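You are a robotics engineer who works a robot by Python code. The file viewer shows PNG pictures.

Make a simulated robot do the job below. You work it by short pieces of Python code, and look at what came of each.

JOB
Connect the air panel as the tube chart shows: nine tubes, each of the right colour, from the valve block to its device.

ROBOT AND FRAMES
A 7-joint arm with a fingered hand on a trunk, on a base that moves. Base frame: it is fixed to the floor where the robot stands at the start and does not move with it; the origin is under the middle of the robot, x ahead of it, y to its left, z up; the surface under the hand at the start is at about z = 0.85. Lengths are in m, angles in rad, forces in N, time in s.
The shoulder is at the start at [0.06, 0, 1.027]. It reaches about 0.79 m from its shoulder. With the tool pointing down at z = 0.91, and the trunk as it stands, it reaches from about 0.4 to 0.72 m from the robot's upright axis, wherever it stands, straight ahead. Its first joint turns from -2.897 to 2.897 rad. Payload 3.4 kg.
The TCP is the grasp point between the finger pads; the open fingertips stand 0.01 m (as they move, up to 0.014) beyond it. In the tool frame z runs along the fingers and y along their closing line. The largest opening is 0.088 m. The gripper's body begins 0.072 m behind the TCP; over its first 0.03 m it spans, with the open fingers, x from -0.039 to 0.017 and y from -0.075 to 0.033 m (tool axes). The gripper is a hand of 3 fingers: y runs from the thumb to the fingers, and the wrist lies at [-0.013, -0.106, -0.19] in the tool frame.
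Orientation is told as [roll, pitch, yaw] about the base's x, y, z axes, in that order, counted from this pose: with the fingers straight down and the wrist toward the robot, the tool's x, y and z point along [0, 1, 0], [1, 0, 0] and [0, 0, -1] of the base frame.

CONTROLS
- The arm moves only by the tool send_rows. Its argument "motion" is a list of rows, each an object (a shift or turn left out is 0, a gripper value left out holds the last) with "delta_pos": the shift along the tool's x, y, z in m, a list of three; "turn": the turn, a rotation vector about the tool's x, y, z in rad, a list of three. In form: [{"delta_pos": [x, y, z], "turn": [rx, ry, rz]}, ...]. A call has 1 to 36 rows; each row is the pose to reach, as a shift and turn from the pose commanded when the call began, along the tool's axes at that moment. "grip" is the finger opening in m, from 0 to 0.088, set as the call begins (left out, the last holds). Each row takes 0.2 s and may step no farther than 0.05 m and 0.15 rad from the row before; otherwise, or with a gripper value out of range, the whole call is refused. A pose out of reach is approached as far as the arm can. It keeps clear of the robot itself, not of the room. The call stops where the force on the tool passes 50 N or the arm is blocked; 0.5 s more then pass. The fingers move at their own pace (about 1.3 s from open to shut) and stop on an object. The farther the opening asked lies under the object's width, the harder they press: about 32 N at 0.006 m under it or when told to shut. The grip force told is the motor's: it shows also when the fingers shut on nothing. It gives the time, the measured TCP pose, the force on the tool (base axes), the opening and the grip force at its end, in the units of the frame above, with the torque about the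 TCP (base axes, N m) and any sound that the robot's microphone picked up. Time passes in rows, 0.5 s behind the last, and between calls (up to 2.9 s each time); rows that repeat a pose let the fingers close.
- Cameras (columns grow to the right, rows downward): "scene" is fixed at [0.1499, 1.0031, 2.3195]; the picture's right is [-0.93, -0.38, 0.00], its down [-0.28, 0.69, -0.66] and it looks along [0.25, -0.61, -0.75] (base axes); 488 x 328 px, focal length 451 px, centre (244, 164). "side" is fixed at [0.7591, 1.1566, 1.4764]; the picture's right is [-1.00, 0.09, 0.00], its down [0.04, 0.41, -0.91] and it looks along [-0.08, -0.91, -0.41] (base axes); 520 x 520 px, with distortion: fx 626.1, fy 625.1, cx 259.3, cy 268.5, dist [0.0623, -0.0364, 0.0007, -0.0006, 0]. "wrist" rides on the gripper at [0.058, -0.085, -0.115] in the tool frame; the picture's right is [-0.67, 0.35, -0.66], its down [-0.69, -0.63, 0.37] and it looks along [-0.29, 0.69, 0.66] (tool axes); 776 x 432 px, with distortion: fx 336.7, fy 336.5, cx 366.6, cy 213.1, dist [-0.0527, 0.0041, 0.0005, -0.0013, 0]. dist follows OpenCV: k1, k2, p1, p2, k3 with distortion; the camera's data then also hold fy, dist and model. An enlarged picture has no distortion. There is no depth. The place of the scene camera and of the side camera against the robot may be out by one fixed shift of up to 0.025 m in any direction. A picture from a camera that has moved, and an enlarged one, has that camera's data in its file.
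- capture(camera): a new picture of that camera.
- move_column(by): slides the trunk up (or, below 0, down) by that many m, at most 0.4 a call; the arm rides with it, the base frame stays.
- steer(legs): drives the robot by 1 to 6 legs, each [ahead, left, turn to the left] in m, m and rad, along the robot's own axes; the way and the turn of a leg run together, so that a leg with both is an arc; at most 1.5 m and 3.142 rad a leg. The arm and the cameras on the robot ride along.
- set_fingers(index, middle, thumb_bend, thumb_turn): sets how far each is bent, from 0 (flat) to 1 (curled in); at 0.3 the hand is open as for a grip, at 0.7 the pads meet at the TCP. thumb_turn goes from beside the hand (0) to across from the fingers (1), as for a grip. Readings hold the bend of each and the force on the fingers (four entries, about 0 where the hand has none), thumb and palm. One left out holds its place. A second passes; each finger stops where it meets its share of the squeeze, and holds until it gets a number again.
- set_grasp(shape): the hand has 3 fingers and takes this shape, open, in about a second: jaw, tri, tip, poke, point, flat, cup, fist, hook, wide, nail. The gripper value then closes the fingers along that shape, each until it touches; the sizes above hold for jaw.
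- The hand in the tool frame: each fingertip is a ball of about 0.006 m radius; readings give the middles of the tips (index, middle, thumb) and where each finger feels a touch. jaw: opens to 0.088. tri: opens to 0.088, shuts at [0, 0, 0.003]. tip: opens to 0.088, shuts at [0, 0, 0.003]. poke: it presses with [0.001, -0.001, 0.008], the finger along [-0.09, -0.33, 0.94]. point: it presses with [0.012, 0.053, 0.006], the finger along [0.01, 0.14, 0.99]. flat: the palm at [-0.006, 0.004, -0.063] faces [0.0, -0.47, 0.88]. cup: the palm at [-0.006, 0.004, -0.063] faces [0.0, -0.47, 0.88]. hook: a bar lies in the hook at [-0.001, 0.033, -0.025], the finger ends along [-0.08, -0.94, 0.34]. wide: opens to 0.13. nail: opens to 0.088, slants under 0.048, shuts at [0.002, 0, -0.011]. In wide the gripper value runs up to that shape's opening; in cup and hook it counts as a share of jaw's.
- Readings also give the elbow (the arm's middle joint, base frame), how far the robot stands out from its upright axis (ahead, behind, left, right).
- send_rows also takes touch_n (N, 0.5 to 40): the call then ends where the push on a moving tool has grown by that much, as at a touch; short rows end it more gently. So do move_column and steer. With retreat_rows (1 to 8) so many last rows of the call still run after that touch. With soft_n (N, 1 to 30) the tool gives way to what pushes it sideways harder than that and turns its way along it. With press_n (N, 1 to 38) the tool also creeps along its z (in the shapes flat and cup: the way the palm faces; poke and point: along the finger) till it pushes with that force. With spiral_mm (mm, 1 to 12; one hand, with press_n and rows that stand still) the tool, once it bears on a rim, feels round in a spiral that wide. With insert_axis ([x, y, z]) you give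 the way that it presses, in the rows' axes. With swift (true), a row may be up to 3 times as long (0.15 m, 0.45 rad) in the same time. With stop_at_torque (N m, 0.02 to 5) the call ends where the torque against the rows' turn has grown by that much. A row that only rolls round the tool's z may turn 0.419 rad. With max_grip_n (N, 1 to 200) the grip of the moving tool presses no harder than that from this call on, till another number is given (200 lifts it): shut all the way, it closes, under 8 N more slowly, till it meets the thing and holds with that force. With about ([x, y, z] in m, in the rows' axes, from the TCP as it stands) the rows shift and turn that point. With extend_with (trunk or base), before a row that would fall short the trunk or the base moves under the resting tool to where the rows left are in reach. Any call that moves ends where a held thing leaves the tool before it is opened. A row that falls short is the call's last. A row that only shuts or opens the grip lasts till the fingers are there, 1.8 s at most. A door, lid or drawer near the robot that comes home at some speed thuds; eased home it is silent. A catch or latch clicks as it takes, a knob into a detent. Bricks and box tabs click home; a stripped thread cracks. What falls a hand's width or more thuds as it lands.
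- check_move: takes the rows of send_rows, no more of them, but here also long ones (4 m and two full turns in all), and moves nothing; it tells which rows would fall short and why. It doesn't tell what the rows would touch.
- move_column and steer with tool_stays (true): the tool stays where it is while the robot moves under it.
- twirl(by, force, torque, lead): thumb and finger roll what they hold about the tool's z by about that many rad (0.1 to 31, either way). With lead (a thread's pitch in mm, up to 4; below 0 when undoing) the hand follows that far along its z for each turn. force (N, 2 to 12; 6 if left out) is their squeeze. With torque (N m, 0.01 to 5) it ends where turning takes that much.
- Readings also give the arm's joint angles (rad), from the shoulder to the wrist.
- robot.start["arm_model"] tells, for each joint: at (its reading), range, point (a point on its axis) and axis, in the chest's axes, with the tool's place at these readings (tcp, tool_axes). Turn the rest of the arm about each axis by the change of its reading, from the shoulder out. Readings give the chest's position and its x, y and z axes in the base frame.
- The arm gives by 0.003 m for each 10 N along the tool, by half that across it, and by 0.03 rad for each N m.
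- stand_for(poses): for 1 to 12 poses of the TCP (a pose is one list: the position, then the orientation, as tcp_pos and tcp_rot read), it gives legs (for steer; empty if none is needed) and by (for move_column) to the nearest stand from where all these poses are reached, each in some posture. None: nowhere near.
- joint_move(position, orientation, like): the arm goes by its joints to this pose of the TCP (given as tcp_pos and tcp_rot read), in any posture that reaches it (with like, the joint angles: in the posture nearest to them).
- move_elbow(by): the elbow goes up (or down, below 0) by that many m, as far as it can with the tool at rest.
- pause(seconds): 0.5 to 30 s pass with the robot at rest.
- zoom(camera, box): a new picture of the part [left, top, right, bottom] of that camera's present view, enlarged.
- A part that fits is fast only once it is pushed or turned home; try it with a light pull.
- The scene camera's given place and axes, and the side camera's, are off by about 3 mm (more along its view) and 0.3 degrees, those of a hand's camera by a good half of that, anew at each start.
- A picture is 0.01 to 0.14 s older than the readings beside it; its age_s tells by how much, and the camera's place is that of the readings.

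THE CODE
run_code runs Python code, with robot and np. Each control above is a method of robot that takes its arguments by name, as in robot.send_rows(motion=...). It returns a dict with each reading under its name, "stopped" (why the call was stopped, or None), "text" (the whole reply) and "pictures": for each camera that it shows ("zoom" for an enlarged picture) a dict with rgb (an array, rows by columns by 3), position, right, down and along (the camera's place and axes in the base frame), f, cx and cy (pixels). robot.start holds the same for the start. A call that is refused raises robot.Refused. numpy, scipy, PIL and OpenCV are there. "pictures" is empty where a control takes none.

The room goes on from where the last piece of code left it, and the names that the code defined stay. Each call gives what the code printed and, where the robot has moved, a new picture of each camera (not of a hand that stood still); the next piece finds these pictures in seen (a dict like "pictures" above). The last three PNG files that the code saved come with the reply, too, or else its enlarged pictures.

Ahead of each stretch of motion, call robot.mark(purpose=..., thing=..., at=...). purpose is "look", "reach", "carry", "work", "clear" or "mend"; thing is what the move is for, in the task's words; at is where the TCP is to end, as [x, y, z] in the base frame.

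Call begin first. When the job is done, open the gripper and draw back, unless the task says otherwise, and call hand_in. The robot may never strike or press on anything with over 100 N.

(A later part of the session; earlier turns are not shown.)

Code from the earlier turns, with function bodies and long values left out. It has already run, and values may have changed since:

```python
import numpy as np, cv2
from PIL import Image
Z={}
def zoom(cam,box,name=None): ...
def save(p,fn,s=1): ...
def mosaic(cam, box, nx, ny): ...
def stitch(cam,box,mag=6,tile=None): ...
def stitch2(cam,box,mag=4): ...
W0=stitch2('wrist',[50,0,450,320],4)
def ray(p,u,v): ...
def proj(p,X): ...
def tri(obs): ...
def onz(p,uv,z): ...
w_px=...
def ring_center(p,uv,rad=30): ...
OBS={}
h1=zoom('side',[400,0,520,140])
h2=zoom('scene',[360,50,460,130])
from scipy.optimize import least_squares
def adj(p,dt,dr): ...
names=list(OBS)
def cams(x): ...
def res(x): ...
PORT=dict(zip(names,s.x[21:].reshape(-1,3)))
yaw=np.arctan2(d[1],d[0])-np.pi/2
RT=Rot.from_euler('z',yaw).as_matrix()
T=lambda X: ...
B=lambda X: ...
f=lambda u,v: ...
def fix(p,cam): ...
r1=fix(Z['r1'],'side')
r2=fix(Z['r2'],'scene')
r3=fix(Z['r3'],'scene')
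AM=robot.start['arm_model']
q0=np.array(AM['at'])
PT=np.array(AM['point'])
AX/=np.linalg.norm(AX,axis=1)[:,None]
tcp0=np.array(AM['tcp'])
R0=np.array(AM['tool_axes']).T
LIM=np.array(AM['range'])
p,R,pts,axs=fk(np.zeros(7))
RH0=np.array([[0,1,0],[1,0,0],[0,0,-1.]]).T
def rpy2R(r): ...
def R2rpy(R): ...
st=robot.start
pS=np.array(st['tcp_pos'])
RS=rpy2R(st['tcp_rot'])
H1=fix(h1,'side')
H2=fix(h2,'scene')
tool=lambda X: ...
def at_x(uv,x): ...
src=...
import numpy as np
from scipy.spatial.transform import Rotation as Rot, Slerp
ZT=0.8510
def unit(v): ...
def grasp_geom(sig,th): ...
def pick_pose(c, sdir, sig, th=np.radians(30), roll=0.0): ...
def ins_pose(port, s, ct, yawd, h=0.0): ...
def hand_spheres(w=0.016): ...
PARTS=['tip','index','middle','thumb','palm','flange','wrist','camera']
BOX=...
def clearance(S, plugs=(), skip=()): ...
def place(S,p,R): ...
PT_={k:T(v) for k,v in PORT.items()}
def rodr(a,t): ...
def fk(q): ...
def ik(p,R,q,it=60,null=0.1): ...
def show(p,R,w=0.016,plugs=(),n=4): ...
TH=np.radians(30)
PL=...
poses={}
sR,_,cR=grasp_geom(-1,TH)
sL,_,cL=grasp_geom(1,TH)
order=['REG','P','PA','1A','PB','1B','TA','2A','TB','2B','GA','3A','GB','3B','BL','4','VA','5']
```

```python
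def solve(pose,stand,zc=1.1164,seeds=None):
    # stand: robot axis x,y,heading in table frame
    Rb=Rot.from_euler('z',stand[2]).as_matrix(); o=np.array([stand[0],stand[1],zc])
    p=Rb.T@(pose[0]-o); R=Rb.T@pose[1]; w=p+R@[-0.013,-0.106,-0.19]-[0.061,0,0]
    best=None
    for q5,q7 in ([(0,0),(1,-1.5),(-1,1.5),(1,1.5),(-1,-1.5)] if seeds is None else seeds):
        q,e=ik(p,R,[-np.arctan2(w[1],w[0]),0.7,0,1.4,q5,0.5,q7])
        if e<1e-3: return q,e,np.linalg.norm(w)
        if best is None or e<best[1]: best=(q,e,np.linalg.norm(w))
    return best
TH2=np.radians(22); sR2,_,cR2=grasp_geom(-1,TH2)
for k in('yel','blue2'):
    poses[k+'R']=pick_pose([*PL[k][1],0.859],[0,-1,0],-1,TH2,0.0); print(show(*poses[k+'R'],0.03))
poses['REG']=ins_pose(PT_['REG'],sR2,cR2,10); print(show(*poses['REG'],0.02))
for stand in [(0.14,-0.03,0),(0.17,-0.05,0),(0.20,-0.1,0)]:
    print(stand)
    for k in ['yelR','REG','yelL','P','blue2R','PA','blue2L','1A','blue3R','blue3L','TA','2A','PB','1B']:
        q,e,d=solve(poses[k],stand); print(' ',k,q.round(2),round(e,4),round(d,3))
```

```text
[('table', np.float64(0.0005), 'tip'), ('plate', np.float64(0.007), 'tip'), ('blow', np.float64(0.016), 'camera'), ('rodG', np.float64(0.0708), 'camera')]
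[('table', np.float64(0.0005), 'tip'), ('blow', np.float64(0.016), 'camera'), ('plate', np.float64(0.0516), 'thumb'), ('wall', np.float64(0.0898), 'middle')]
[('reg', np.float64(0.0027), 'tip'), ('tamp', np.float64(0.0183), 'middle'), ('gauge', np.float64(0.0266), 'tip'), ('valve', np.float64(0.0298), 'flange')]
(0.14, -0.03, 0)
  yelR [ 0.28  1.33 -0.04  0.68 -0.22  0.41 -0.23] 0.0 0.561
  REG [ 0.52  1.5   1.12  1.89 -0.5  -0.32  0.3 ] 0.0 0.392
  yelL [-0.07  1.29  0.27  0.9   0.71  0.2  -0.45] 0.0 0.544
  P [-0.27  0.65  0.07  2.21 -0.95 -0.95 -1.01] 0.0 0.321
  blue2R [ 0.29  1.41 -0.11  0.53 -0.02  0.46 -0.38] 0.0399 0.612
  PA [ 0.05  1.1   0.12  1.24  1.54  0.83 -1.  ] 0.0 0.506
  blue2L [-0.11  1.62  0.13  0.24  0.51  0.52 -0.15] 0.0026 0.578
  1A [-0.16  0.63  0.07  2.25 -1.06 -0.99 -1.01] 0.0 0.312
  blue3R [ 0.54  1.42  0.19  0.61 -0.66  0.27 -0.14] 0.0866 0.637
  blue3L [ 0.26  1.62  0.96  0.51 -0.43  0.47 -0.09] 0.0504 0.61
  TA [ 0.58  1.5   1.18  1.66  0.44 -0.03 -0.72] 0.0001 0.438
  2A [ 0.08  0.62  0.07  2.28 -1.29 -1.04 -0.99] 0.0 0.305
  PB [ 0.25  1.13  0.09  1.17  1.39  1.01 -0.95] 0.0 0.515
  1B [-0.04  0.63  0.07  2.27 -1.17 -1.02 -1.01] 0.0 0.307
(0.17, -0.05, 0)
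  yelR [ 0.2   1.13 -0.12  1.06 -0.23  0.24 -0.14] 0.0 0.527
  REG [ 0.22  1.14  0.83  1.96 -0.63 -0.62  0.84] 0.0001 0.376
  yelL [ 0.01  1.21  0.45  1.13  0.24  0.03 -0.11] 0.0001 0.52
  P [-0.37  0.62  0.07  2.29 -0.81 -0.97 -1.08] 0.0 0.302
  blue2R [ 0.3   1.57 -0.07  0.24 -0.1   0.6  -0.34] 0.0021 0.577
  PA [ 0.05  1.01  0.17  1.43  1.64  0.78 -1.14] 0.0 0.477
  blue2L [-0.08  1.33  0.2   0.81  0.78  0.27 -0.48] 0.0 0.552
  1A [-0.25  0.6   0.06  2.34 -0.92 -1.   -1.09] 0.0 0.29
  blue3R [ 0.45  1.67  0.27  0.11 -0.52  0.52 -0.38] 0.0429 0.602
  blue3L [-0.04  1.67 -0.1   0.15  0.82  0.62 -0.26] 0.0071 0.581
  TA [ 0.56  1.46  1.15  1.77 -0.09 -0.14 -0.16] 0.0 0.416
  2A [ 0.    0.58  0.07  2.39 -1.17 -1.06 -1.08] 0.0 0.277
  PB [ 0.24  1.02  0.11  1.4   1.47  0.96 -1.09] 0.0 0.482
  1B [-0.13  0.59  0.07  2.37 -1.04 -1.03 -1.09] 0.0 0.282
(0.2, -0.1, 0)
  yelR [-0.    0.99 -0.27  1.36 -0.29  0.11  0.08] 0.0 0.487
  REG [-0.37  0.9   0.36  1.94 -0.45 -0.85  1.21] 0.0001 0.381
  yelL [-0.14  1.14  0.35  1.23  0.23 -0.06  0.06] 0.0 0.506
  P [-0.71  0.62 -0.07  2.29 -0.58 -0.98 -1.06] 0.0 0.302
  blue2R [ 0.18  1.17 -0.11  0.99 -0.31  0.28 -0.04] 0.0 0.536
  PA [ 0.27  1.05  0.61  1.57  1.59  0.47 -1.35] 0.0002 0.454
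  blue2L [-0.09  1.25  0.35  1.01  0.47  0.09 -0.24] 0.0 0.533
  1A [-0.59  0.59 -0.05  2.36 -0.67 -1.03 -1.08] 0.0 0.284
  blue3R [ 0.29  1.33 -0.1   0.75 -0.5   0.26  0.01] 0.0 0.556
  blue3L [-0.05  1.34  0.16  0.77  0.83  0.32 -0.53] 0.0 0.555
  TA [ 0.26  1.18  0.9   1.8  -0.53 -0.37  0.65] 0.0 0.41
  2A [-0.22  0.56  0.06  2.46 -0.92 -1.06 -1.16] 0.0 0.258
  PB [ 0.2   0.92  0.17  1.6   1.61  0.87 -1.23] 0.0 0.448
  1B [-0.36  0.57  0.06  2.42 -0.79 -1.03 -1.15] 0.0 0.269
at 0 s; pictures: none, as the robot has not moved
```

```python
src2='''
from scipy.ndimage import gaussian_filter1d
LAST={'r':robot.start}
LOG=[]
def rec(r,quiet=False):
    LAST['r']=r; LOG.append({k:v for k,v in r.items() if k!='pictures'})
    if not quiet:
        p,R=cur()
        print('t',r['time'],'stop',r['stopped'],'| tcp',p,'F',T(r['contact_force']).round(1),'w',r['gripper_width'],'gf',r['grasp_force'],'| chest z',r['chest position'][2],'q',np.round(r['joint angles'],2))
    return r
def cur():
    r=LAST['r']; return T(r['tcp_pos']),RT.T@rpy2R(r['tcp_rot'])
def basepose(p,R): return [float(v) for v in B(p)],[float(v) for v in R2rpy(RT@R)]
def mark(purpose,thing,p): robot.mark(purpose=purpose,thing=thing,at=[float(v) for v in B(p)])
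def smooth_path(wps,v=0.04,w=0.12,blend=1.2,ramp=2.0,start=None):
    wps=[start or cur()]+list(wps); P=[];Q=[]
    for (p0,Ra),(p1,Rb) in zip(wps[:-1],wps[1:]):
        rv=Rot.from_matrix(Rb@Ra.T).as_rotvec(); n=max(2,int(20*max(np.linalg.norm(p1-p0)/v,np.linalg.norm(rv)/w)))
        for t in np.arange(n)/n:
            P.append(p0+(p1-p0)*t); Q.append(Rot.from_matrix(Rot.from_rotvec(rv*t).as_matrix()@Ra).as_quat())
    P.append(wps[-1][0]); Q.append(Rot.from_matrix(wps[-1][1]).as_quat()); P=np.array(P);Q=np.array(Q)
    for i in range(1,len(Q)):
        if Q[i]@Q[i-1]<0: Q[i]*=-1
    if len(wps)>2 and blend>0:
        m=int(20*blend*4)+1; A=np.c_[P,Q]; A=np.r_[np.repeat(A[:1],m,0),A,np.repeat(A[-1:],m,0)]
        A=gaussian_filter1d(A,20*blend,axis=0,mode='nearest'); P=A[:,:3]; Q=A[:,3:]
    Rs=Rot.from_quat(Q)
    ds=np.maximum(np.linalg.norm(np.diff(P,axis=0),axis=1)/v,(Rs[1:]*Rs[:-1].inv()).magnitude()/w); S=np.r_[0,np.cumsum(ds)]; L=S[-1]
    n=max(1,int(np.ceil(L+min(ramp,2*np.sqrt(L*ramp)-L if L<ramp else ramp)))); t=np.linspace(0,n,20*n+1); rr=min(ramp,n/2) if ramp>0 else 1e-6
    vel=np.minimum(1,np.minimum(t,n-t)/rr); sp=np.r_[0,np.cumsum((vel[1:]+vel[:-1])/2)]; sp=sp/sp[-1]*L
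    out=[]
    for si in sp[20::20]:
        k=np.interp(si,S+np.arange(len(S))*1e-9,np.arange(len(S))); i=min(int(k),len(S)-2); a=k-i
        out.append((P[i]*(1-a)+P[i+1]*a,Rot.from_quat(Q[i]*(1-a)+Q[i+1]*a).as_matrix()))
    out[-1]=wps[-1]
    return out
def to_rows(path,ref=None):
    p0,Ra=ref or cur()
    return [{'delta_pos':[float(x) for x in Ra.T@(p-p0)],'turn':[float(x) for x in Rot.from_matrix(Ra.T@R).as_rotvec()]} for p,R in path]
DONE=[]
def path_clear(path,w=0.016,held=None,skip=(),n=4):
    S=hand_spheres(w)
    if held is not None:
        s_,c_=held; S=np.r_[S,[[*(c_+s_*a),r,0] for a,r in((-0.006,0.008),(0.005,0.008),(0.021,0.003))]]
    best={}
    for i,(p,R) in enumerate(path):
        for k,(d,pt) in clearance(place(S,p,R),[(j,PT_[j]) for j in DONE],skip).items():
            if k not in best or d<best[k][0]: best[k]=(round(float(d),4),PARTS[pt],i)
    return sorted(best.items(),key=lambda kv:kv[1][0])[:n]
def run(path,quiet=False,**kw):
    assert len(path)<=36,len(path)
    r=rec(robot.send_rows(motion=to_rows(path),**kw),quiet); p,R=cur()
    if not quiet: print('   err mm',((p-path[-1][0])*1000).round(1),'mrad',(Rot.from_matrix(R@path[-1][1].T).as_rotvec()*1000).round(1))
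    return r
def chk(path):
    r=robot.check_move(motion=to_rows(path)); print(r['text'] if isinstance(r,dict) else r)
def stand_now():
    x,y,h=LAST['r']['robot x, y, heading']; p=T([x,y,0]); return np.array([p[0],p[1],h-yaw])
def leg_to(st):
    a=stand_now(); d=Rot.from_euler('z',-a[2]).as_matrix()[:2,:2]@(np.array(st[:2])-a[:2]); th=st[2]-a[2]
    V=np.eye(2) if abs(th)<1e-6 else np.array([[np.sin(th),-(1-np.cos(th))],[1-np.cos(th),np.sin(th)]])/th
    return [float(v) for v in np.linalg.solve(V,d)]+[float(th)]
def up(pose,dz,dx=0,dy=0): return (pose[0]+np.array([dx,dy,dz]),pose[1])
'''
open('mv.py','w').write(src2); exec(src2)
mark('reach','yellow tube',poses['yelR'][0])
r=rec(robot.move_column(by=0.09)); print(r['text'])
lg=leg_to((0.14,-0.05,0)); print(lg)
r=rec(robot.steer(legs=[lg])); print(r['text']); print(stand_now())
```

```text
t 1.7 stop None | tcp [ 0.2874 -0.2831  1.2631] F [ 0.5 -0.3  0.4] w 0.0875 gf 0.1 | chest z 1.1166 q [ 2.15  0.27  0.69  1.17  0.48  1.69 -1.41]
time: 1.7
tcp_pos: [0.1422, -0.3775, 1.2631]
tcp_rot: [-0.002, -0.004, 0.0]
contact_force: [0.3, -0.5, 0.4]
wrist_torque: [-0.04, 0.03, -0.04]
gripper_width: 0.0875
grasp_force: 0.1
shape: jaw
bend: [0.3, 0.3, 0.3, 0.97]
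finger forces: [0.0, 0.1, 0.1, 0.0, 0.1, 0.1]
fingertips: [[0.005, 0.0487, 0.0018], [-0.0085, 0.0505, 0.0027], [0.0002, -0.0498, 0.0015]]
joint angles: [2.154, 0.269, 0.689, 1.169, 0.478, 1.688, -1.414]
elbow: [0.0276, -0.091, 1.3652]
trunk travel left (down, up): [-0.59, 0.0]
robot x, y, heading: [0.0007, -0.0012, 0.002]
stands out: [0.245, 0.245, 0.239, 0.43]
chest position: [-0.0012, -0.0013, 1.1166]
chest axes: [[1.0, 0.0, 0.001], [0.0, 1.0, 0.0001], [-0.001, -0.0001, 1.0]]
[0.1259712142582477, -0.07861214986180345, -0.43475670556651935]
t 3.5 stop None | tcp [ 0.2771 -0.4274  1.2629] F [-0.3 -0.9  0.4] w 0.0875 gf 0.0 | chest z 1.1156 q [ 2.15  0.27  0.69  1.17  0.48  1.69 -1.41]
time: 3.5
tcp_pos: [0.0723, -0.5042, 1.2629]
tcp_rot: [-0.001, -0.004, -0.442]
contact_force: [-0.6, -0.7, 0.4]
wrist_torque: [-0.01, 0.0, 0.02]
gripper_width: 0.0875
grasp_force: 0.0
shape: jaw
bend: [0.3, 0.3, 0.3, 0.97]
finger forces: [0.0, 0.1, 0.1, 0.0, 0.1, 0.1]
fingertips: [[0.005, 0.0487, 0.0018], [-0.0085, 0.0505, 0.0027], [0.0002, -0.0498, 0.0015]]
joint angles: [2.154, 0.271, 0.689, 1.168, 0.478, 1.688, -1.412]
elbow: [0.0909, -0.1967, 1.3609]
trunk travel left (down, up): [-0.59, 0.0]
robot x, y, heading: [0.1041, -0.1052, -0.439]
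stands out: [0.276, 0.277, 0.28, 0.43]
chest position: [0.1039, -0.1015, 1.1156]
chest axes: [[0.9043, -0.4269, 0.0014], [0.4269, 0.9043, -0.0003], [-0.0012, 0.0008, 1.0]]
[ 0.1386 -0.0518 -0.0062]
at 3 s; pictures: scene, wrist, side
```

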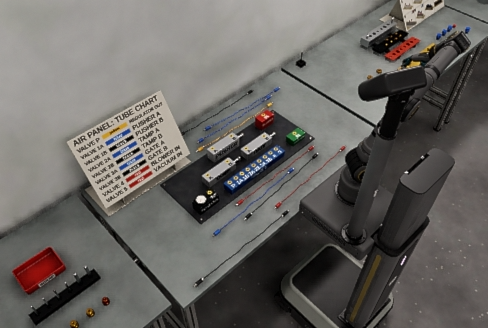

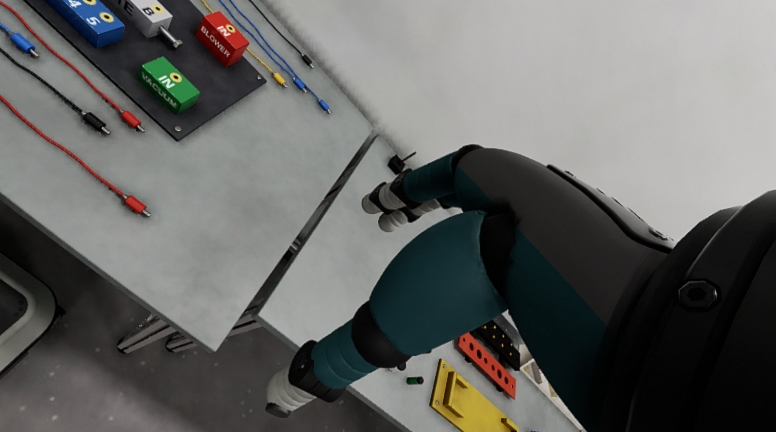

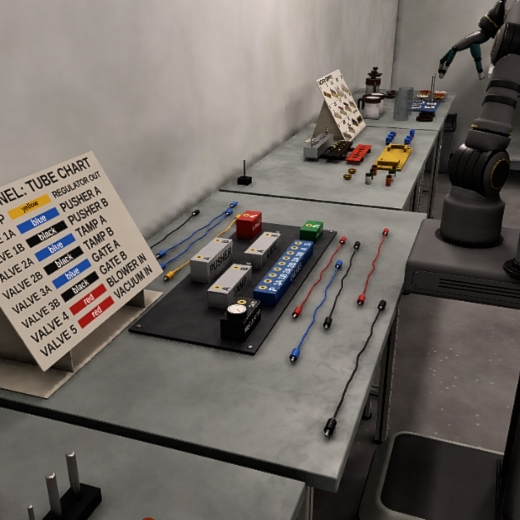

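```python
import os,glob
def cam_now(cam):
    return robot.capture(camera=cam)['pictures'][cam]
def zoom_at(cam,base,X,half,minhalf=0):
    # X in base frame, half = half size in px of the plain picture
    u,v=proj(base,X); H,W=base['rgb'].shape[:2]; hw=half*W/H
    u=min(max(u,hw),W-hw); v=min(max(v,half),H-half)
    return zoom(cam,[float(u-hw),float(v-half),float(u+hw),float(v+half)])
def ring_fit(p,uv,rpx):
    img=p['rgb'].astype(float); R,G,Bc=img[...,0],img[...,1],img[...,2]
    m=((G-Bc)>0.22*G)&((R-Bc)>0.3*R)&(G>45)&(R>G*0.95)&(G>R*0.74)
    m=cv2.morphologyEx(m.astype(np.uint8),cv2.MORPH_CLOSE,np.ones((3,3)))
    cs,_=cv2.findContours(m,cv2.RETR_EXTERNAL,cv2.CHAIN_APPROX_NONE); best=None
    for c in cs:
        if len(c)<20: continue
        e=cv2.fitEllipse(c); a=cv2.contourArea(c); ea=np.pi*e[1][0]*e[1][1]/4
        if not(0.75<max(e[1])/2/rpx<1.5) or abs(a/ea-1)>0.03: continue
        d=np.linalg.norm(np.array(e[0])-uv)
        if d<1.8*rpx and(best is None or d<best[0]): best=(d,np.array(e[0]),e)
    return best
WV=[]
def wrist_ports(keys=None):
    base=cam_now('wrist'); o={}
    for k in keys or names:
        X=PORT[k]; d=X-base['position']
        if d@base['along']<0.45*np.linalg.norm(d) or k in DONE: continue
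        u,v=proj(base,X)
        if not(8<u<768 and 8<v<424): continue
        rp=0.00875*base['f']/(d@base['along'])
        z=zoom_at('wrist',base,X,max(36,3*rp)); b=ring_fit(z,proj(z,X),0.00875*z['f']/(d@base['along']))
        if b is not None: o[k]=np.array([(b[1][0]-z['cx'])/z['f'],(b[1][1]-z['cy'])/z['f']])
    v=dict(pos=np.array(base['position']),R=np.array([base['right'],base['down'],base['along']]).T,obs=o,tcp=np.array(LAST['r']['tcp_pos']),Rt=rpy2R(LAST['r']['tcp_rot']))
    WV.append(v)
    for k,xy in o.items():
        d=v['R']@np.r_[xy,1]; X=v['pos']+d*(PORT[k][2]-v['pos'][2])/d[2]; print(k,(T(X-PORT[k])*1000).round(1)[:2],end='; ')
    print()
    return v
WV.append(dict(pos=np.array(W0['position']),R=np.array([W0['right'],W0['down'],W0['along']]).T,obs={k:(OBS[k]['W0']-[W0['cx'],W0['cy']])/W0['f'] for k in w_px},tcp=pS,Rt=RS))
v=wrist_ports()
for v in WV: print(v['Rt'].T@(v['pos']-v['tcp']),(v['Rt'].T@v['R']).T.ravel())
hov=up(poses['yelR'],0.09,-0.02,0.0)
path=smooth_path([hov],v=0.045); print(len(path),path_clear(path,0.06)); chk(path)
print(solve(hov,stand_now()),solve(poses['yelR'],stand_now()))
Image.new('RGB',(8,8)).save('a.png')
```

```text
5 [3.2 5.4]; GB [3.8 5.4]; BL [4.5 5. ]; VA [3.1 4.6]; 
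[ 0.0579 -0.0867 -0.1158] [-0.6697  0.35   -0.655  -0.686  -0.6292  0.3652 -0.2844  0.694   0.6615]
[ 0.0585 -0.0854 -0.1163] [-0.6687  0.3505 -0.6557 -0.6871 -0.6284  0.3648 -0.2841  0.6945  0.6611]
17 [('blow', (0.0734, 'thumb', 16)), ('plate', (0.0866, 'tip', 16)), ('table', (0.0905, 'tip', 16)), ('rodG', (0.1396, 'camera', 16))]
every row is in reach
fingertips at the last pose, as now bent (base frame): [[0.688, -0.587, 0.948], [0.683, -0.599, 0.953], [0.596, -0.549, 0.951]]
(array([ 0.2221,  0.9861, -0.0608,  1.0129, -0.2306,  0.4294, -0.1983]), np.float64(4.1804226225735065e-06), np.float64(0.5329471537944875)) (array([ 0.2123,  1.2959, -0.0813,  0.7466, -0.2351,  0.3901, -0.1564]), np.float64(6.417303315139024e-06), np.float64(0.5567143496362816))
at 3 s; pictures: scene, wrist, side, a.png
```

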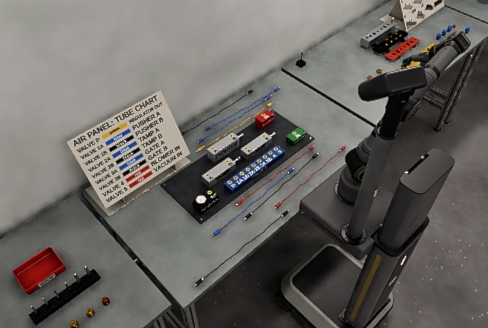

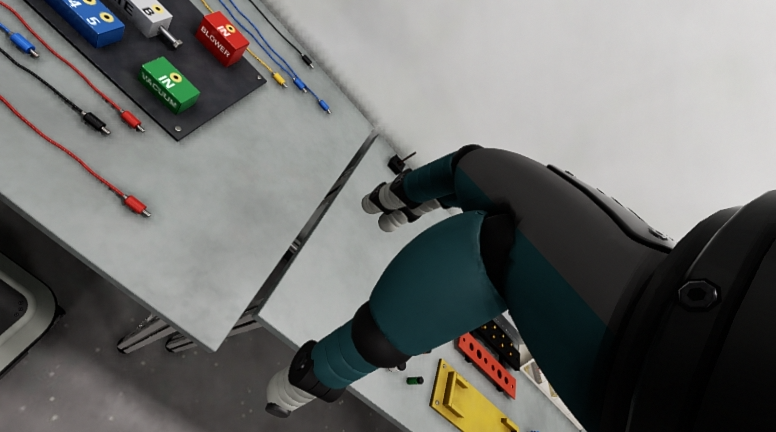

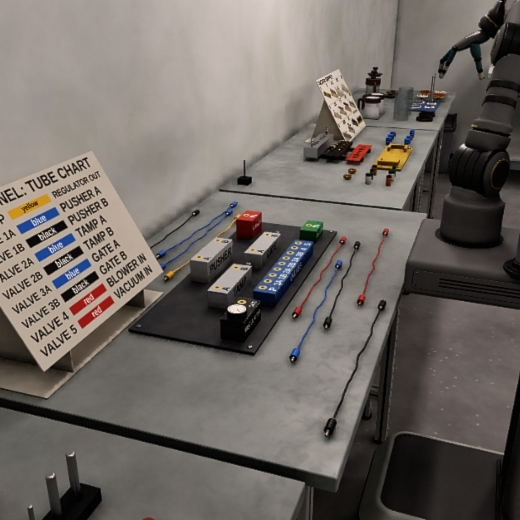

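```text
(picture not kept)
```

```python
os.remove('a.png')
q,e,d=solve(hov,stand_now()); bp,br=basepose(*hov)
mark('reach','yellow tube, right plug',poses['yelR'][0])
r=rec(robot.joint_move(position=bp,orientation=br,like=[float(x) for x in q])); print(r['text']); print(cur()[0]-hov[0])
v=wrist_ports(); print(v['Rt'].T@(v['pos']-v['tcp']))
```

```text
t 6.8 stop None | tcp [ 0.8212 -0.2471  0.9534] F [0.1 0.9 0.2] w 0.088 gf 0.0 | chest z 1.1171 q [ 0.23  0.99 -0.05  1.   -0.24  0.43 -0.2 ]
time: 6.8
tcp_pos: [0.6419, -0.5687, 0.9534]
tcp_rot: [-0.385, 0.0, -0.435]
contact_force: [0.5, 0.8, 0.2]
wrist_torque: [-0.01, 0.0, -0.02]
gripper_width: 0.088
grasp_force: 0.0
shape: jaw
bend: [0.3, 0.3, 0.3, 0.97]
finger forces: [0.0, 0.1, 0.0, 0.0, 0.0, 0.1]
fingertips: [[0.005, 0.0487, 0.0018], [-0.0085, 0.0505, 0.0027], [0.0002, -0.0498, 0.0015]]
joint angles: [0.23, 0.993, -0.049, 1.004, -0.241, 0.433, -0.197]
elbow: [0.3451, -0.2766, 1.2301]
trunk travel left (down, up): [-0.59, 0.0]
robot x, y, heading: [0.1041, -0.1051, -0.438]
stands out: [0.747, 0.277, 0.28, 0.277]
chest position: [0.1069, -0.1034, 1.1171]
chest axes: [[0.9046, -0.4263, -0.0002], [0.4263, 0.9046, -0.0002], [0.0003, 0.0001, 1.0]]
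[0.0009 0.0015 0.0003]

[ 0.0569 -0.087  -0.1143]
at 7 s; pictures: scene, wrist, side
```

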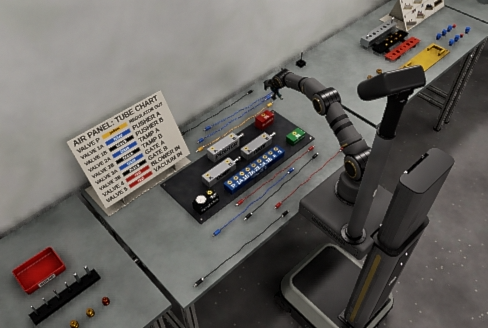

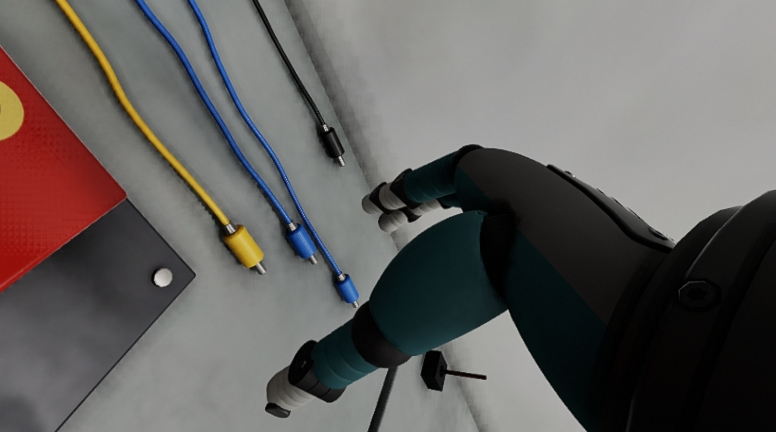

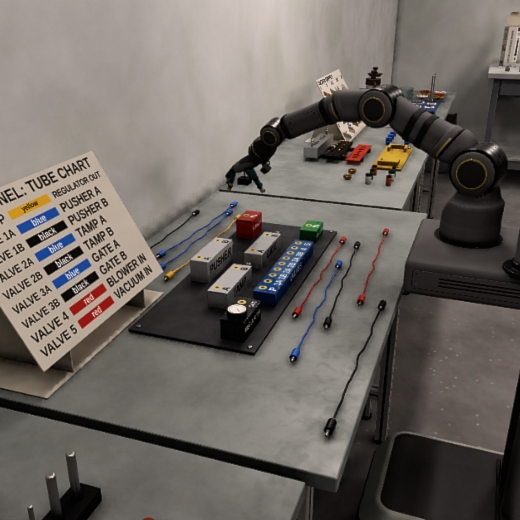

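```python
PROF=[(-0.0195,0.0030),(-0.013,0.0038),(-0.013,0.0070),(-0.012,0.008),(0.012,0.008),(0.013,0.0070),(0.013,0.003),(0.0232,0.003),(0.024,0.0022)]
def projN(p,X):
    d=np.asarray(X)-p['position']; z=d@p['along']
    return np.stack([p['cx']+p['f']*(d@p['right'])/z,p['cy']+p['f']*(d@p['down'])/z],-1)
def basis(s):
    a=unit(np.cross(s,[0.3,0.5,0.81])); return a,np.cross(s,a)
def plug_hulls(p,c,s):
    a,b=basis(s); t=np.linspace(0,2*np.pi,48,endpoint=False); circ=np.outer(np.cos(t),a)+np.outer(np.sin(t),b); out=[]
    for part in(PROF[0:2],PROF[2:6],PROF[6:]):
        X=np.concatenate([c+s*l+r*circ for l,r in part]); uv=projN(p,X)
        out.append(cv2.convexHull(uv.astype(np.float32))[:,0])
    return out
def draw(p,plugs=(),balls=(),rings=(),sc=1,gain=1.0):
    im=(255*(p['rgb']/255.)**(1/gain)).astype(np.uint8); im=cv2.resize(im,None,fx=sc,fy=sc,interpolation=cv2.INTER_CUBIC)
    tf=lambda uv:np.round(((np.asarray(uv)+0.5)*sc-0.5)*16).astype(np.int32)
    for c,s in plugs:
        for h in plug_hulls(p,B(c),B(s)): cv2.polylines(im,[tf(h)],True,(0,255,0),1,cv2.LINE_AA,4)
    for c,r in balls:
        X=B(c); d=unit(X-p['position']); a,b=basis(d); t=np.linspace(0,2*np.pi,40)
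        cv2.polylines(im,[tf(projN(p,X+r*(np.outer(np.cos(t),a)+np.outer(np.sin(t),b))))],True,(255,0,255),1,cv2.LINE_AA,4)
    for c in rings:
        t=np.linspace(0,2*np.pi,40)
        for r in(0.00875,0.003): cv2.polylines(im,[tf(projN(p,B(c)+r*np.c_[np.cos(t),np.sin(t),0*t]))],True,(0,255,255),1,cv2.LINE_AA,4)
    return im
def crop(p,X,half):
    u,v=projN(p,B(X)); hp=int(half*p['f']/((B(X)-p['position'])@p['along'])); H,W=p['rgb'].shape[:2]
    x0,y0=int(max(0,u-hp)),int(max(0,v-hp)); q=dict(p); q['rgb']=p['rgb'][y0:int(min(H,v+hp)),x0:int(min(W,u+hp))].copy(); q['cx']=p['cx']-x0; q['cy']=p['cy']-y0
    return q
WM=np.zeros(6)
def fixw(p):
    q=dict(p); M=np.array([p['right'],p['down'],p['along']]).T; U,_,Vt=np.linalg.svd(M); M=U@Vt
    q['position']=np.array(p['position'])+M@WM[:3]; q['right'],q['down'],q['along']=(M@Rot.from_rotvec(WM[3:]).as_matrix()).T
    return q
def view(cam,X,half=0.04):
    base=robot.start['pictures'][cam] if cam!='wrist' else cam_now('wrist')
    bb=dict(base); bb.update({k:v for k,v in (fix(base,cam) if cam!='wrist' else fixw(base)).items()})
    H=base['rgb'].shape[0]; hp=max(H/12,1.05*half*base['f']/((B(X)-bb['position'])@bb['along']))
    z=zoom_at(cam,bb,B(X),min(hp,H/2-1)); z=fix(z,cam) if cam!='wrist' else fixw(z)
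    return crop(z,X,half)
def panel(ims,fn='v.png'):
    h=max(i.shape[0] for i in ims); Image.fromarray(np.concatenate([np.pad(i,((0,h-i.shape[0]),(0,4),(0,0))) for i in ims],1)).save(fn)
def tips():
    p,R=cur(); return [(p+R@np.array(t),0.006) for t in LAST['r']['fingertips']]
def multi(vs,size=520,**kw): return [draw(v,sc=size/max(v['rgb'].shape[:2]),**kw) for v in vs]
p,R=cur()
vs=[view('side',p,0.075),view('scene',p,0.075)]
panel(multi(vs,800,balls=tips(),gain=1.6),'a.png')
yR=(np.array([0.8403,-0.2537,0.859]),np.array([0,-1.,0]))
vy=[view(c,yR[0],0.035) for c in('wrist','scene','side')]
panel(multi(vy,520,plugs=[yR]),'b.png')
vt=[view('wrist',t[0],0.02) for t in tips()[::2]]
panel(multi(vt,520,balls=tips(),gain=1.6),'c.png')
```

```text
at 7 s; pictures: a.png, b.png, c.png
```

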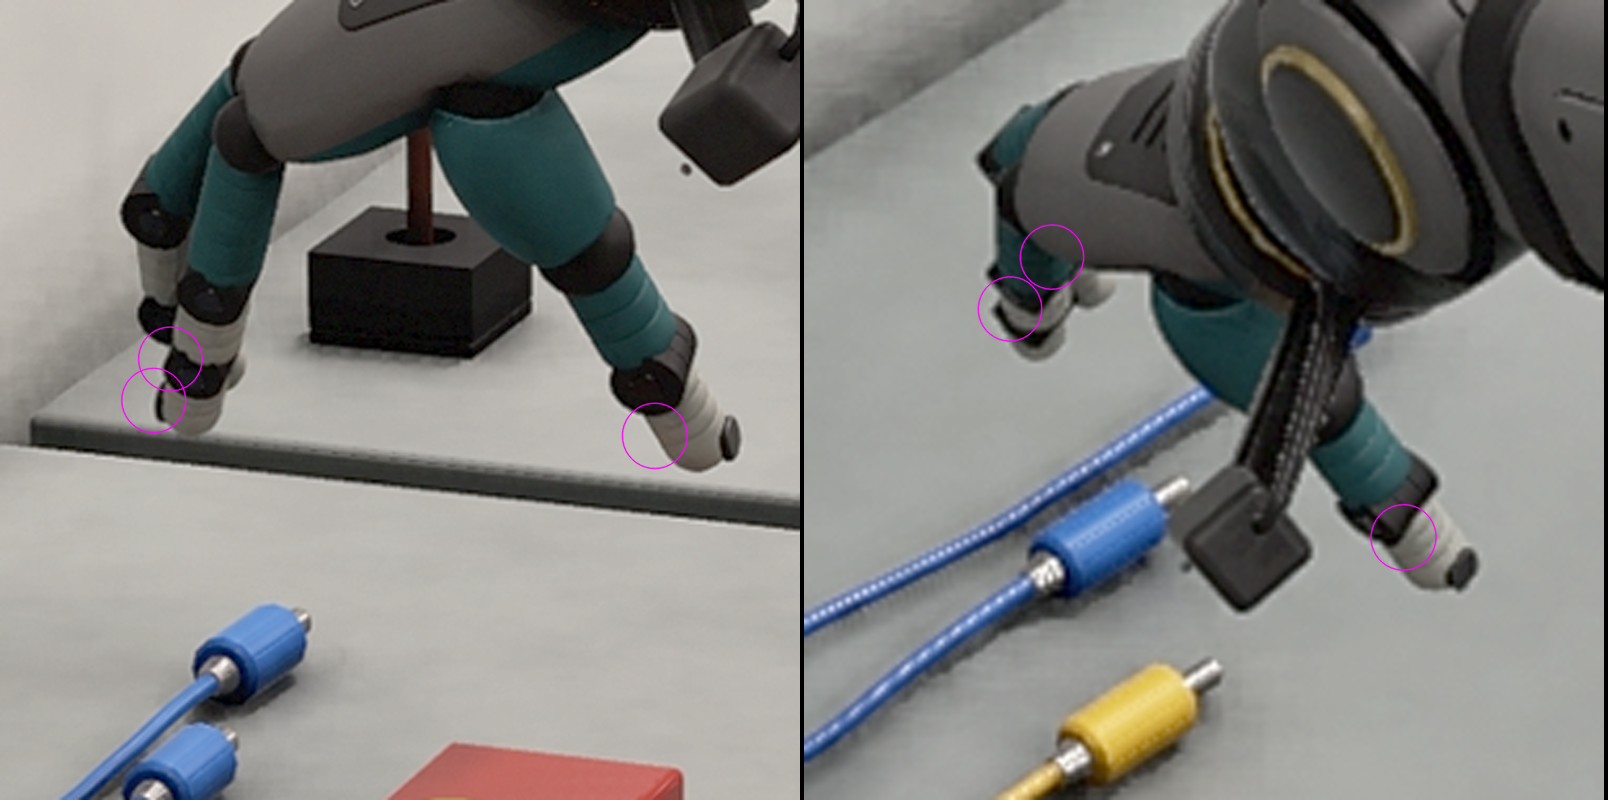

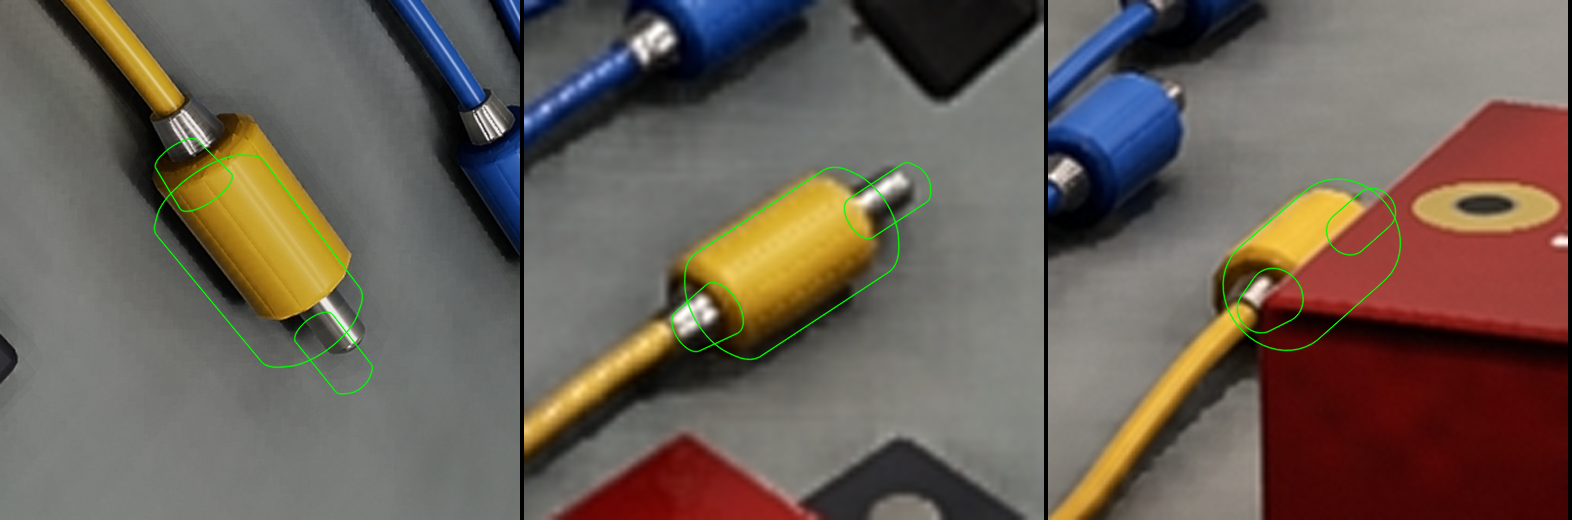

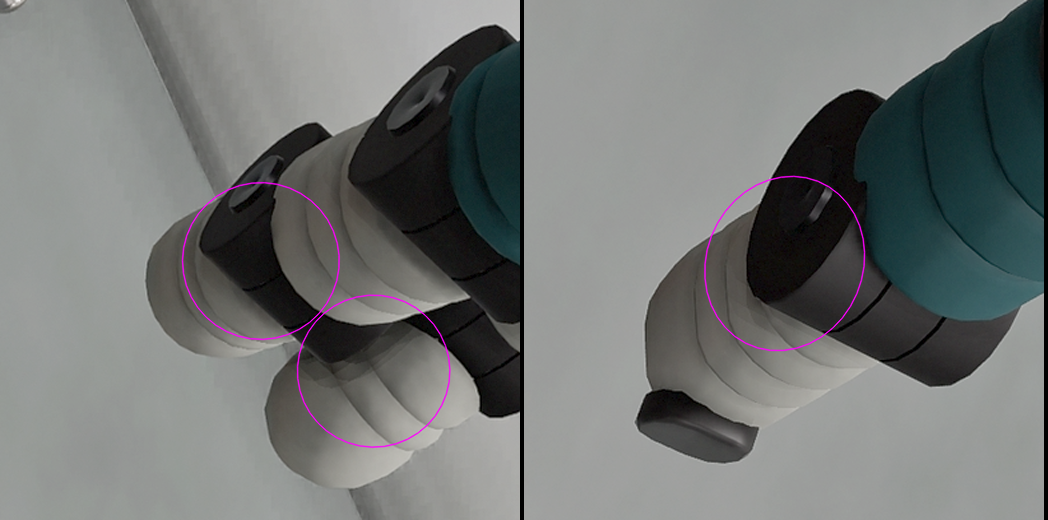

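```python
from scipy.ndimage import map_coordinates
def unpx(v,uv,size):
    sc=size/max(v['rgb'].shape[:2]); u=(np.array(uv,float)+0.5)/sc-0.5
    return np.array([(u[0]-v['cx'])/v['f'],(u[1]-v['cy'])/v['f']])
def set_prof(L=0.0125,S=0.011,r=0.008,rs=0.003):
    global PROF
    PROF=[(-L-0.0065,0.0031),(-L,0.004),(-L,r-0.001),(-L+0.001,r),(L-0.0006,r),(L,r-0.0006),(L,rs),(L+S-0.0007,rs),(L+S,rs-0.0007)]
set_prof()
def contour(v,c,s,n=(14,60,26)):
    hs=plug_hulls(v,B(c),B(s)); out=[]
    for j,h in enumerate(hs):
        h=h.astype(float); hh=np.r_[h,h[:1]]; d=np.r_[0,np.cumsum(np.linalg.norm(np.diff(hh,axis=0),axis=1))]; t=np.arange(n[j])/n[j]*d[-1]
        f=lambda t:np.c_[np.interp(t%d[-1],d,hh[:,0]),np.interp(t%d[-1],d,hh[:,1])]
        P=f(t); Tn=f(t+d[-1]*0.004)-f(t-d[-1]*0.004); N=np.c_[Tn[:,1],-Tn[:,0]]; N/=np.linalg.norm(N,axis=1)[:,None]
        N*=np.sign(((P-h.mean(0))*N).sum(1))[:,None]
        for a,b in zip(P,N):
            if all(cv2.pointPolygonTest(hs[k],(float(a[0]),float(a[1])),True)<-1 for k in range(3) if k!=j): out.append((*a,*b,j))
    return np.array(out)
def colmap(v,col):
    im=cv2.GaussianBlur(v['rgb'].astype(np.float32),(0,0),0.8); R,G,Bc=im[...,0],im[...,1],im[...,2]; S=R+G+Bc+25
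    if col=='yel': m=(R-Bc)/S/0.42
    elif col=='blue': m=(Bc-R)/S/0.42
    elif col=='red': m=(R-G)/S/0.5
    else: return None
    return np.clip(m,0,1)
def occluded(v,P,c,occ):
    if occ is None: return np.zeros(len(P),bool)
    X=occ[:,:3]@RT.T; d=(X-v['position'])@v['along']; dc=(B(c)-v['position'])@v['along']; ok=(d>0.02)&(d<dc+0.002)
    if not ok.any(): return np.zeros(len(P),bool)
    uv=projN(v,X[ok]); rr=(occ[ok,3]+0.0005)*v['f']/d[ok]
    return (np.linalg.norm(P[:,None]-uv[None],axis=2)<rr).any(1)
def edges(v,c,s,col,rng,occ=None):
    C=contour(v,c,s); mm=v['f']/((B(c)-v['position'])@v['along'])*0.001; H,W=v['rgb'].shape[:2]
    C=C[~occluded(v,C[:,:2],c,occ)&(C[:,0]>3)&(C[:,0]<W-4)&(C[:,1]>3)&(C[:,1]<H-4)]
    if len(C)==0: return np.zeros((0,4)),mm
    t=np.linspace(-rng,rng,61)*mm; xy=C[:,None,:2]+t[None,:,None]*C[:,None,2:4]
    if '_g' not in v: v['_g']=np.sqrt(cv2.GaussianBlur(v['rgb'].astype(np.float32),(0,0),0.8).mean(2)/255); v['_c']=colmap(v,col)
    def prof(im):
        tt=np.c_[-C[:,3],C[:,2]][:,None]*0.3*mm
        return sum(map_coordinates(im,[(xy+k*tt)[...,1],(xy+k*tt)[...,0]],order=1,mode='nearest') for k in(-1,0,1))/3
    sg=max(0.12*mm,0.5)/(t[1]-t[0]); g=gaussian_filter1d(prof(v['_g']),sg,axis=1,order=1)/(t[1]-t[0])*max(0.3*mm,1.5)
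    sc=np.abs(g)*4
    if v['_c'] is not None: sc[C[:,4]==1]=(-gaussian_filter1d(prof(v['_c']),sg,axis=1,order=1)/(t[1]-t[0])*max(0.3*mm,1.5))[C[:,4]==1]*2.5
    else: sc[C[:,4]==1]=g[C[:,4]==1]*4
    sc=np.minimum(sc,1)+0.2*sc; sc*=np.exp(-0.5*(t/mm/rng/0.7)**2)
    i=sc.argmax(1); w=np.clip(sc.max(1),0,1); w[w<0.08]=0
    return np.c_[xy[np.arange(len(C)),i],C[:,4],w][w>0],mm
def sdist(h,P):
    h=h.astype(float); a=h; b=np.roll(h,-1,0); e=b-a; L=np.linalg.norm(e,axis=1); k=L>1e-3; a=a[k]; N=np.c_[e[k,1],-e[k,0]]/L[k,None]
    N*=np.sign(((a-h.mean(0))*N).sum(1))[:,None]
    return (P@N.T-(a*N).sum(1)).max(1)
def hull64(v,c,s):
    a,b=basis(B(s)); t=np.linspace(0,2*np.pi,36,endpoint=False); circ=np.outer(np.cos(t),a)+np.outer(np.sin(t),b); out=[]
    for part in(PROF[0:2],PROF[2:6],PROF[6:]):
        uv=projN(v,np.concatenate([B(c)+B(s)*l+r*circ for l,r in part])); out.append(uv[cv2.convexHull(uv.astype(np.float32),returnPoints=False)[:,0]])
    return out
def fit_plug(vs,c,s,col,rngs=(3,2,1.2,0.7,0.5),sig=(0.004,0.004,0.004),sa=0.15,flat=False,occ=None,wv=None,shape=False):
    c0=np.array(c,float); s0=unit(s); a=unit(np.cross([0,0,1],s0)) if abs(s0[2])<0.9 else unit(np.cross([0,1,0],s0)); b=np.cross(s0,a); x=np.zeros(9 if shape else 5)
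    def pose(x):
        if shape: set_prof(*(np.array([0.0125,0.011,0.008,0.003])+x[5:]*1e-3))
        return c0+x[:3]*1e-3,unit(s0+(x[3]*a+x[4]*b)*0.05)
    for rng in rngs:
        E=[edges(v,*pose(x),col,rng,occ) for v in vs]
        def res(x):
            c,s=pose(x); r=[x[:3]*1e-3/np.array(sig)*0.25,[x[3]*0.05/sa*0.25,x[4]*0.05/(0.01 if flat else sa)*0.25]]
            for iv,(v,(e,mm)) in enumerate(zip(vs,E)):
                hs=hull64(v,c,s)
                for j in range(3):
                    k=e[:,2]==j
                    if k.any():
                        d=sdist(hs[j],e[k,:2])/mm; cc=rng*0.3
                        r.append(np.sign(d)*cc*np.sqrt(np.log1p((d/cc)**2))*np.sqrt(e[k,3])*(0.5,1,1)[j]*(wv[iv] if wv else 1)*0.5)
            return np.concatenate(r)
        so=least_squares(res,x,diff_step=None,x_scale=1,max_nfev=12,jac='2-point'); x=so.x
    c,s=pose(x)
    if shape: print('shape',PROF)
    return c,s
vs_t,vy_t,vt_t=vs,vy,vt
c,s_=fit_plug(vy[:1],yR[0]+[0.003,0.003,0],yR[1],'yel',sig=(0.005,0.005,0.0002),flat=True,shape=True); print(c,s_)
c2,s2=fit_plug(vy[1:2],yR[0],yR[1],'yel',sig=(0.005,0.005,0.0002),flat=True); print(c2,s2)
panel(multi(vy[:1],600,plugs=[(c,s_)])+multi(vy[1:2],600,plugs=[(c2,s2)]),'v.png')
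for f_ in('a.png','b.png','c.png'): os.remove(f_)
```

```text
shape [(np.float64(-0.019534219071450056), 0.0031), (np.float64(-0.013034219071450056), 0.004), (np.float64(-0.013034219071450056), np.float64(0.006154363859483185)), (np.float64(-0.012034219071450056), np.float64(0.007154363859483185)), (np.float64(0.012434219071450056), np.float64(0.007154363859483185)), (np.float64(0.013034219071450056), np.float64(0.006554363859483185)), (np.float64(0.013034219071450056), np.float64(0.000560208932325933)), (np.float64(0.02441302813080752), np.float64(0.000560208932325933)), (np.float64(0.02511302813080752), np.float64(-0.00013979106767406698))]
[ 0.8437 -0.2485  0.859 ] [ 0.0106 -0.9999 -0.    ]
[ 0.8412 -0.2517  0.859 ] [-0.0402 -0.9992 -0.0001]
at 7 s; pictures: v.png
```

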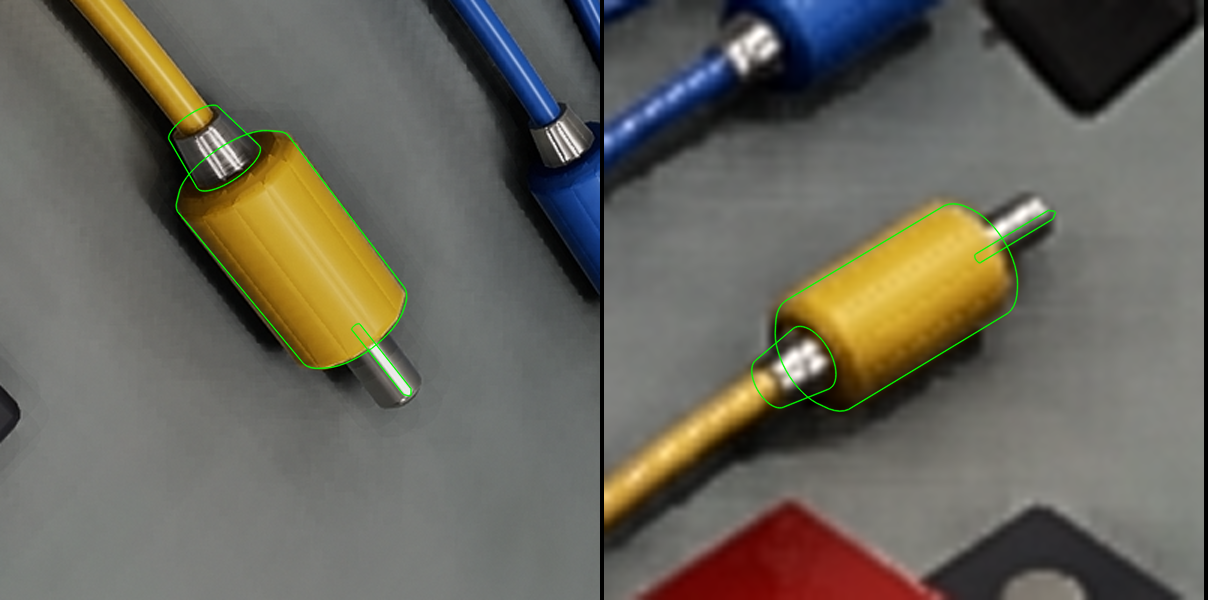

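```python
set_prof(0.013,0.012,0.0073,0.0028)
def edges(v,c,s,col,rng,occ=None):
    C=contour(v,c,s); mm=v['f']/((B(c)-v['position'])@v['along'])*0.001; H,W=v['rgb'].shape[:2]
    C=C[~occluded(v,C[:,:2],c,occ)&(C[:,0]>3)&(C[:,0]<W-4)&(C[:,1]>3)&(C[:,1]<H-4)]
    if rng>1.5: C=C[C[:,4]==1]
    if len(C)==0: return np.zeros((0,4)),mm
    t=np.linspace(-rng,rng,61)*mm; xy=C[:,None,:2]+t[None,:,None]*C[:,None,2:4]
    if '_g' not in v: v['_g']=np.sqrt(cv2.GaussianBlur(v['rgb'].astype(np.float32),(0,0),0.6)/255); v['_c']=colmap(v,col)
    def dprof(im):
        tt=np.c_[-C[:,3],C[:,2]][:,None]*0.3*mm
        pr=sum(map_coordinates(im,[(xy+k*tt)[...,1],(xy+k*tt)[...,0]],order=1,mode='nearest') for k in(-1,0,1))/3
        return gaussian_filter1d(pr,max(0.1*mm,0.4)/(t[1]-t[0]),axis=1,order=1,mode='nearest')/(t[1]-t[0])*max(0.3*mm,1.5)
    G=np.stack([dprof(v['_g'][...,k]) for k in range(3)],-1); sc=np.linalg.norm(G,axis=-1)*2.5; bar=C[:,4]==1
    if v['_c'] is not None:
        if rng>1.0 or mm>4: sc[bar]=(-dprof(v['_c']))[bar]*2.5
    else: sc[bar]=G.mean(-1)[bar]*4
    pk=np.zeros_like(sc,bool); pk[:,1:-1]=(sc[:,1:-1]>=sc[:,:-2])&(sc[:,1:-1]>=sc[:,2:]); sc=np.where(pk,sc,0)
    sc=np.where(bar[:,None],np.minimum(sc,1)+0.2*sc,np.minimum(sc,0.35)*2); sc=sc*np.exp(-0.5*(t/mm/rng/0.7)**2)
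    i=sc.argmax(1); w=np.clip(sc.max(1),0,1); w[w<0.08]=0
    return np.c_[xy[np.arange(len(C)),i],C[:,4],w][w>0],mm
def ndc(v,c):
    u=projN(v,B(c)); return np.array([(u[0]-v['cx'])/v['f'],(u[1]-v['cy'])/v['f']])
ims=[]; POBS={}
for nm,col,c0 in[('yelR','yel',(0.8412,-0.252)),('blue2R','blue',(0.8831,-0.2875)),('blue3R','blue',(0.8995,-0.3645)),('blk3R','blk',(0.9783,-0.2525))]:
    POBS[nm]={}; row=[]
    for cam in('wrist','scene','side'):
        if nm=='yelR' and cam=='side': continue
        c_=np.array([*c0,0.859])+([0.003,0.003,0] if cam=='wrist' else 0); v=view(cam,c_,0.028)
        c,s_=fit_plug([v],c_,[0,-1,0],col,sig=(0.005,0.005,0.0001),flat=True,sa=0.08); POBS[nm][cam]=ndc(v,c); print(nm,cam,c,s_)
        row+=multi([v],260,plugs=[(c,s_)],gain=1.3)
    ims.append(row)
allr=[sum(ims[:2],[]),sum(ims[2:],[])]
Image.fromarray(np.concatenate([np.concatenate([np.pad(i,((0,260-i.shape[0]),(0,260-i.shape[1]),(0,0))) for i in r]+[np.zeros((260,260,3),np.uint8)]*(6-len(r)),1) for r in allr],0)).save('v.png')
```

```text
yelR wrist [ 0.8435 -0.2483  0.859 ] [-0.0061 -1.     -0.0012]
yelR scene [ 0.8415 -0.2511  0.859 ] [ 0.0235 -0.9997 -0.0006]
blue2R wrist [ 0.8862 -0.2835  0.859 ] [-0.0102 -0.9999 -0.0014]
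blue2R scene [ 0.8847 -0.2862  0.859 ] [-0.0063 -1.     -0.001 ]
blue2R side [ 0.8843 -0.2868  0.859 ] [ 0.0225 -0.9997 -0.0016]
blue3R wrist [ 0.9009 -0.3577  0.859 ] [-0.0504 -0.9987 -0.0024]
blue3R scene [ 0.8995 -0.3656  0.859 ] [-0.0015 -1.      0.0001]
blue3R side [ 0.8991 -0.3609  0.859 ] [-0.0223 -0.9997 -0.0023]
blk3R wrist [ 0.9801 -0.2474  0.859 ] [-0.0004 -1.     -0.0001]
blk3R scene [ 0.9778 -0.2496  0.859 ] [ 0.0226 -0.9997  0.    ]
blk3R side [ 0.9779 -0.2498  0.859 ] [ 0.0309 -0.9995 -0.0018]
at 7 s; pictures: v.png
```

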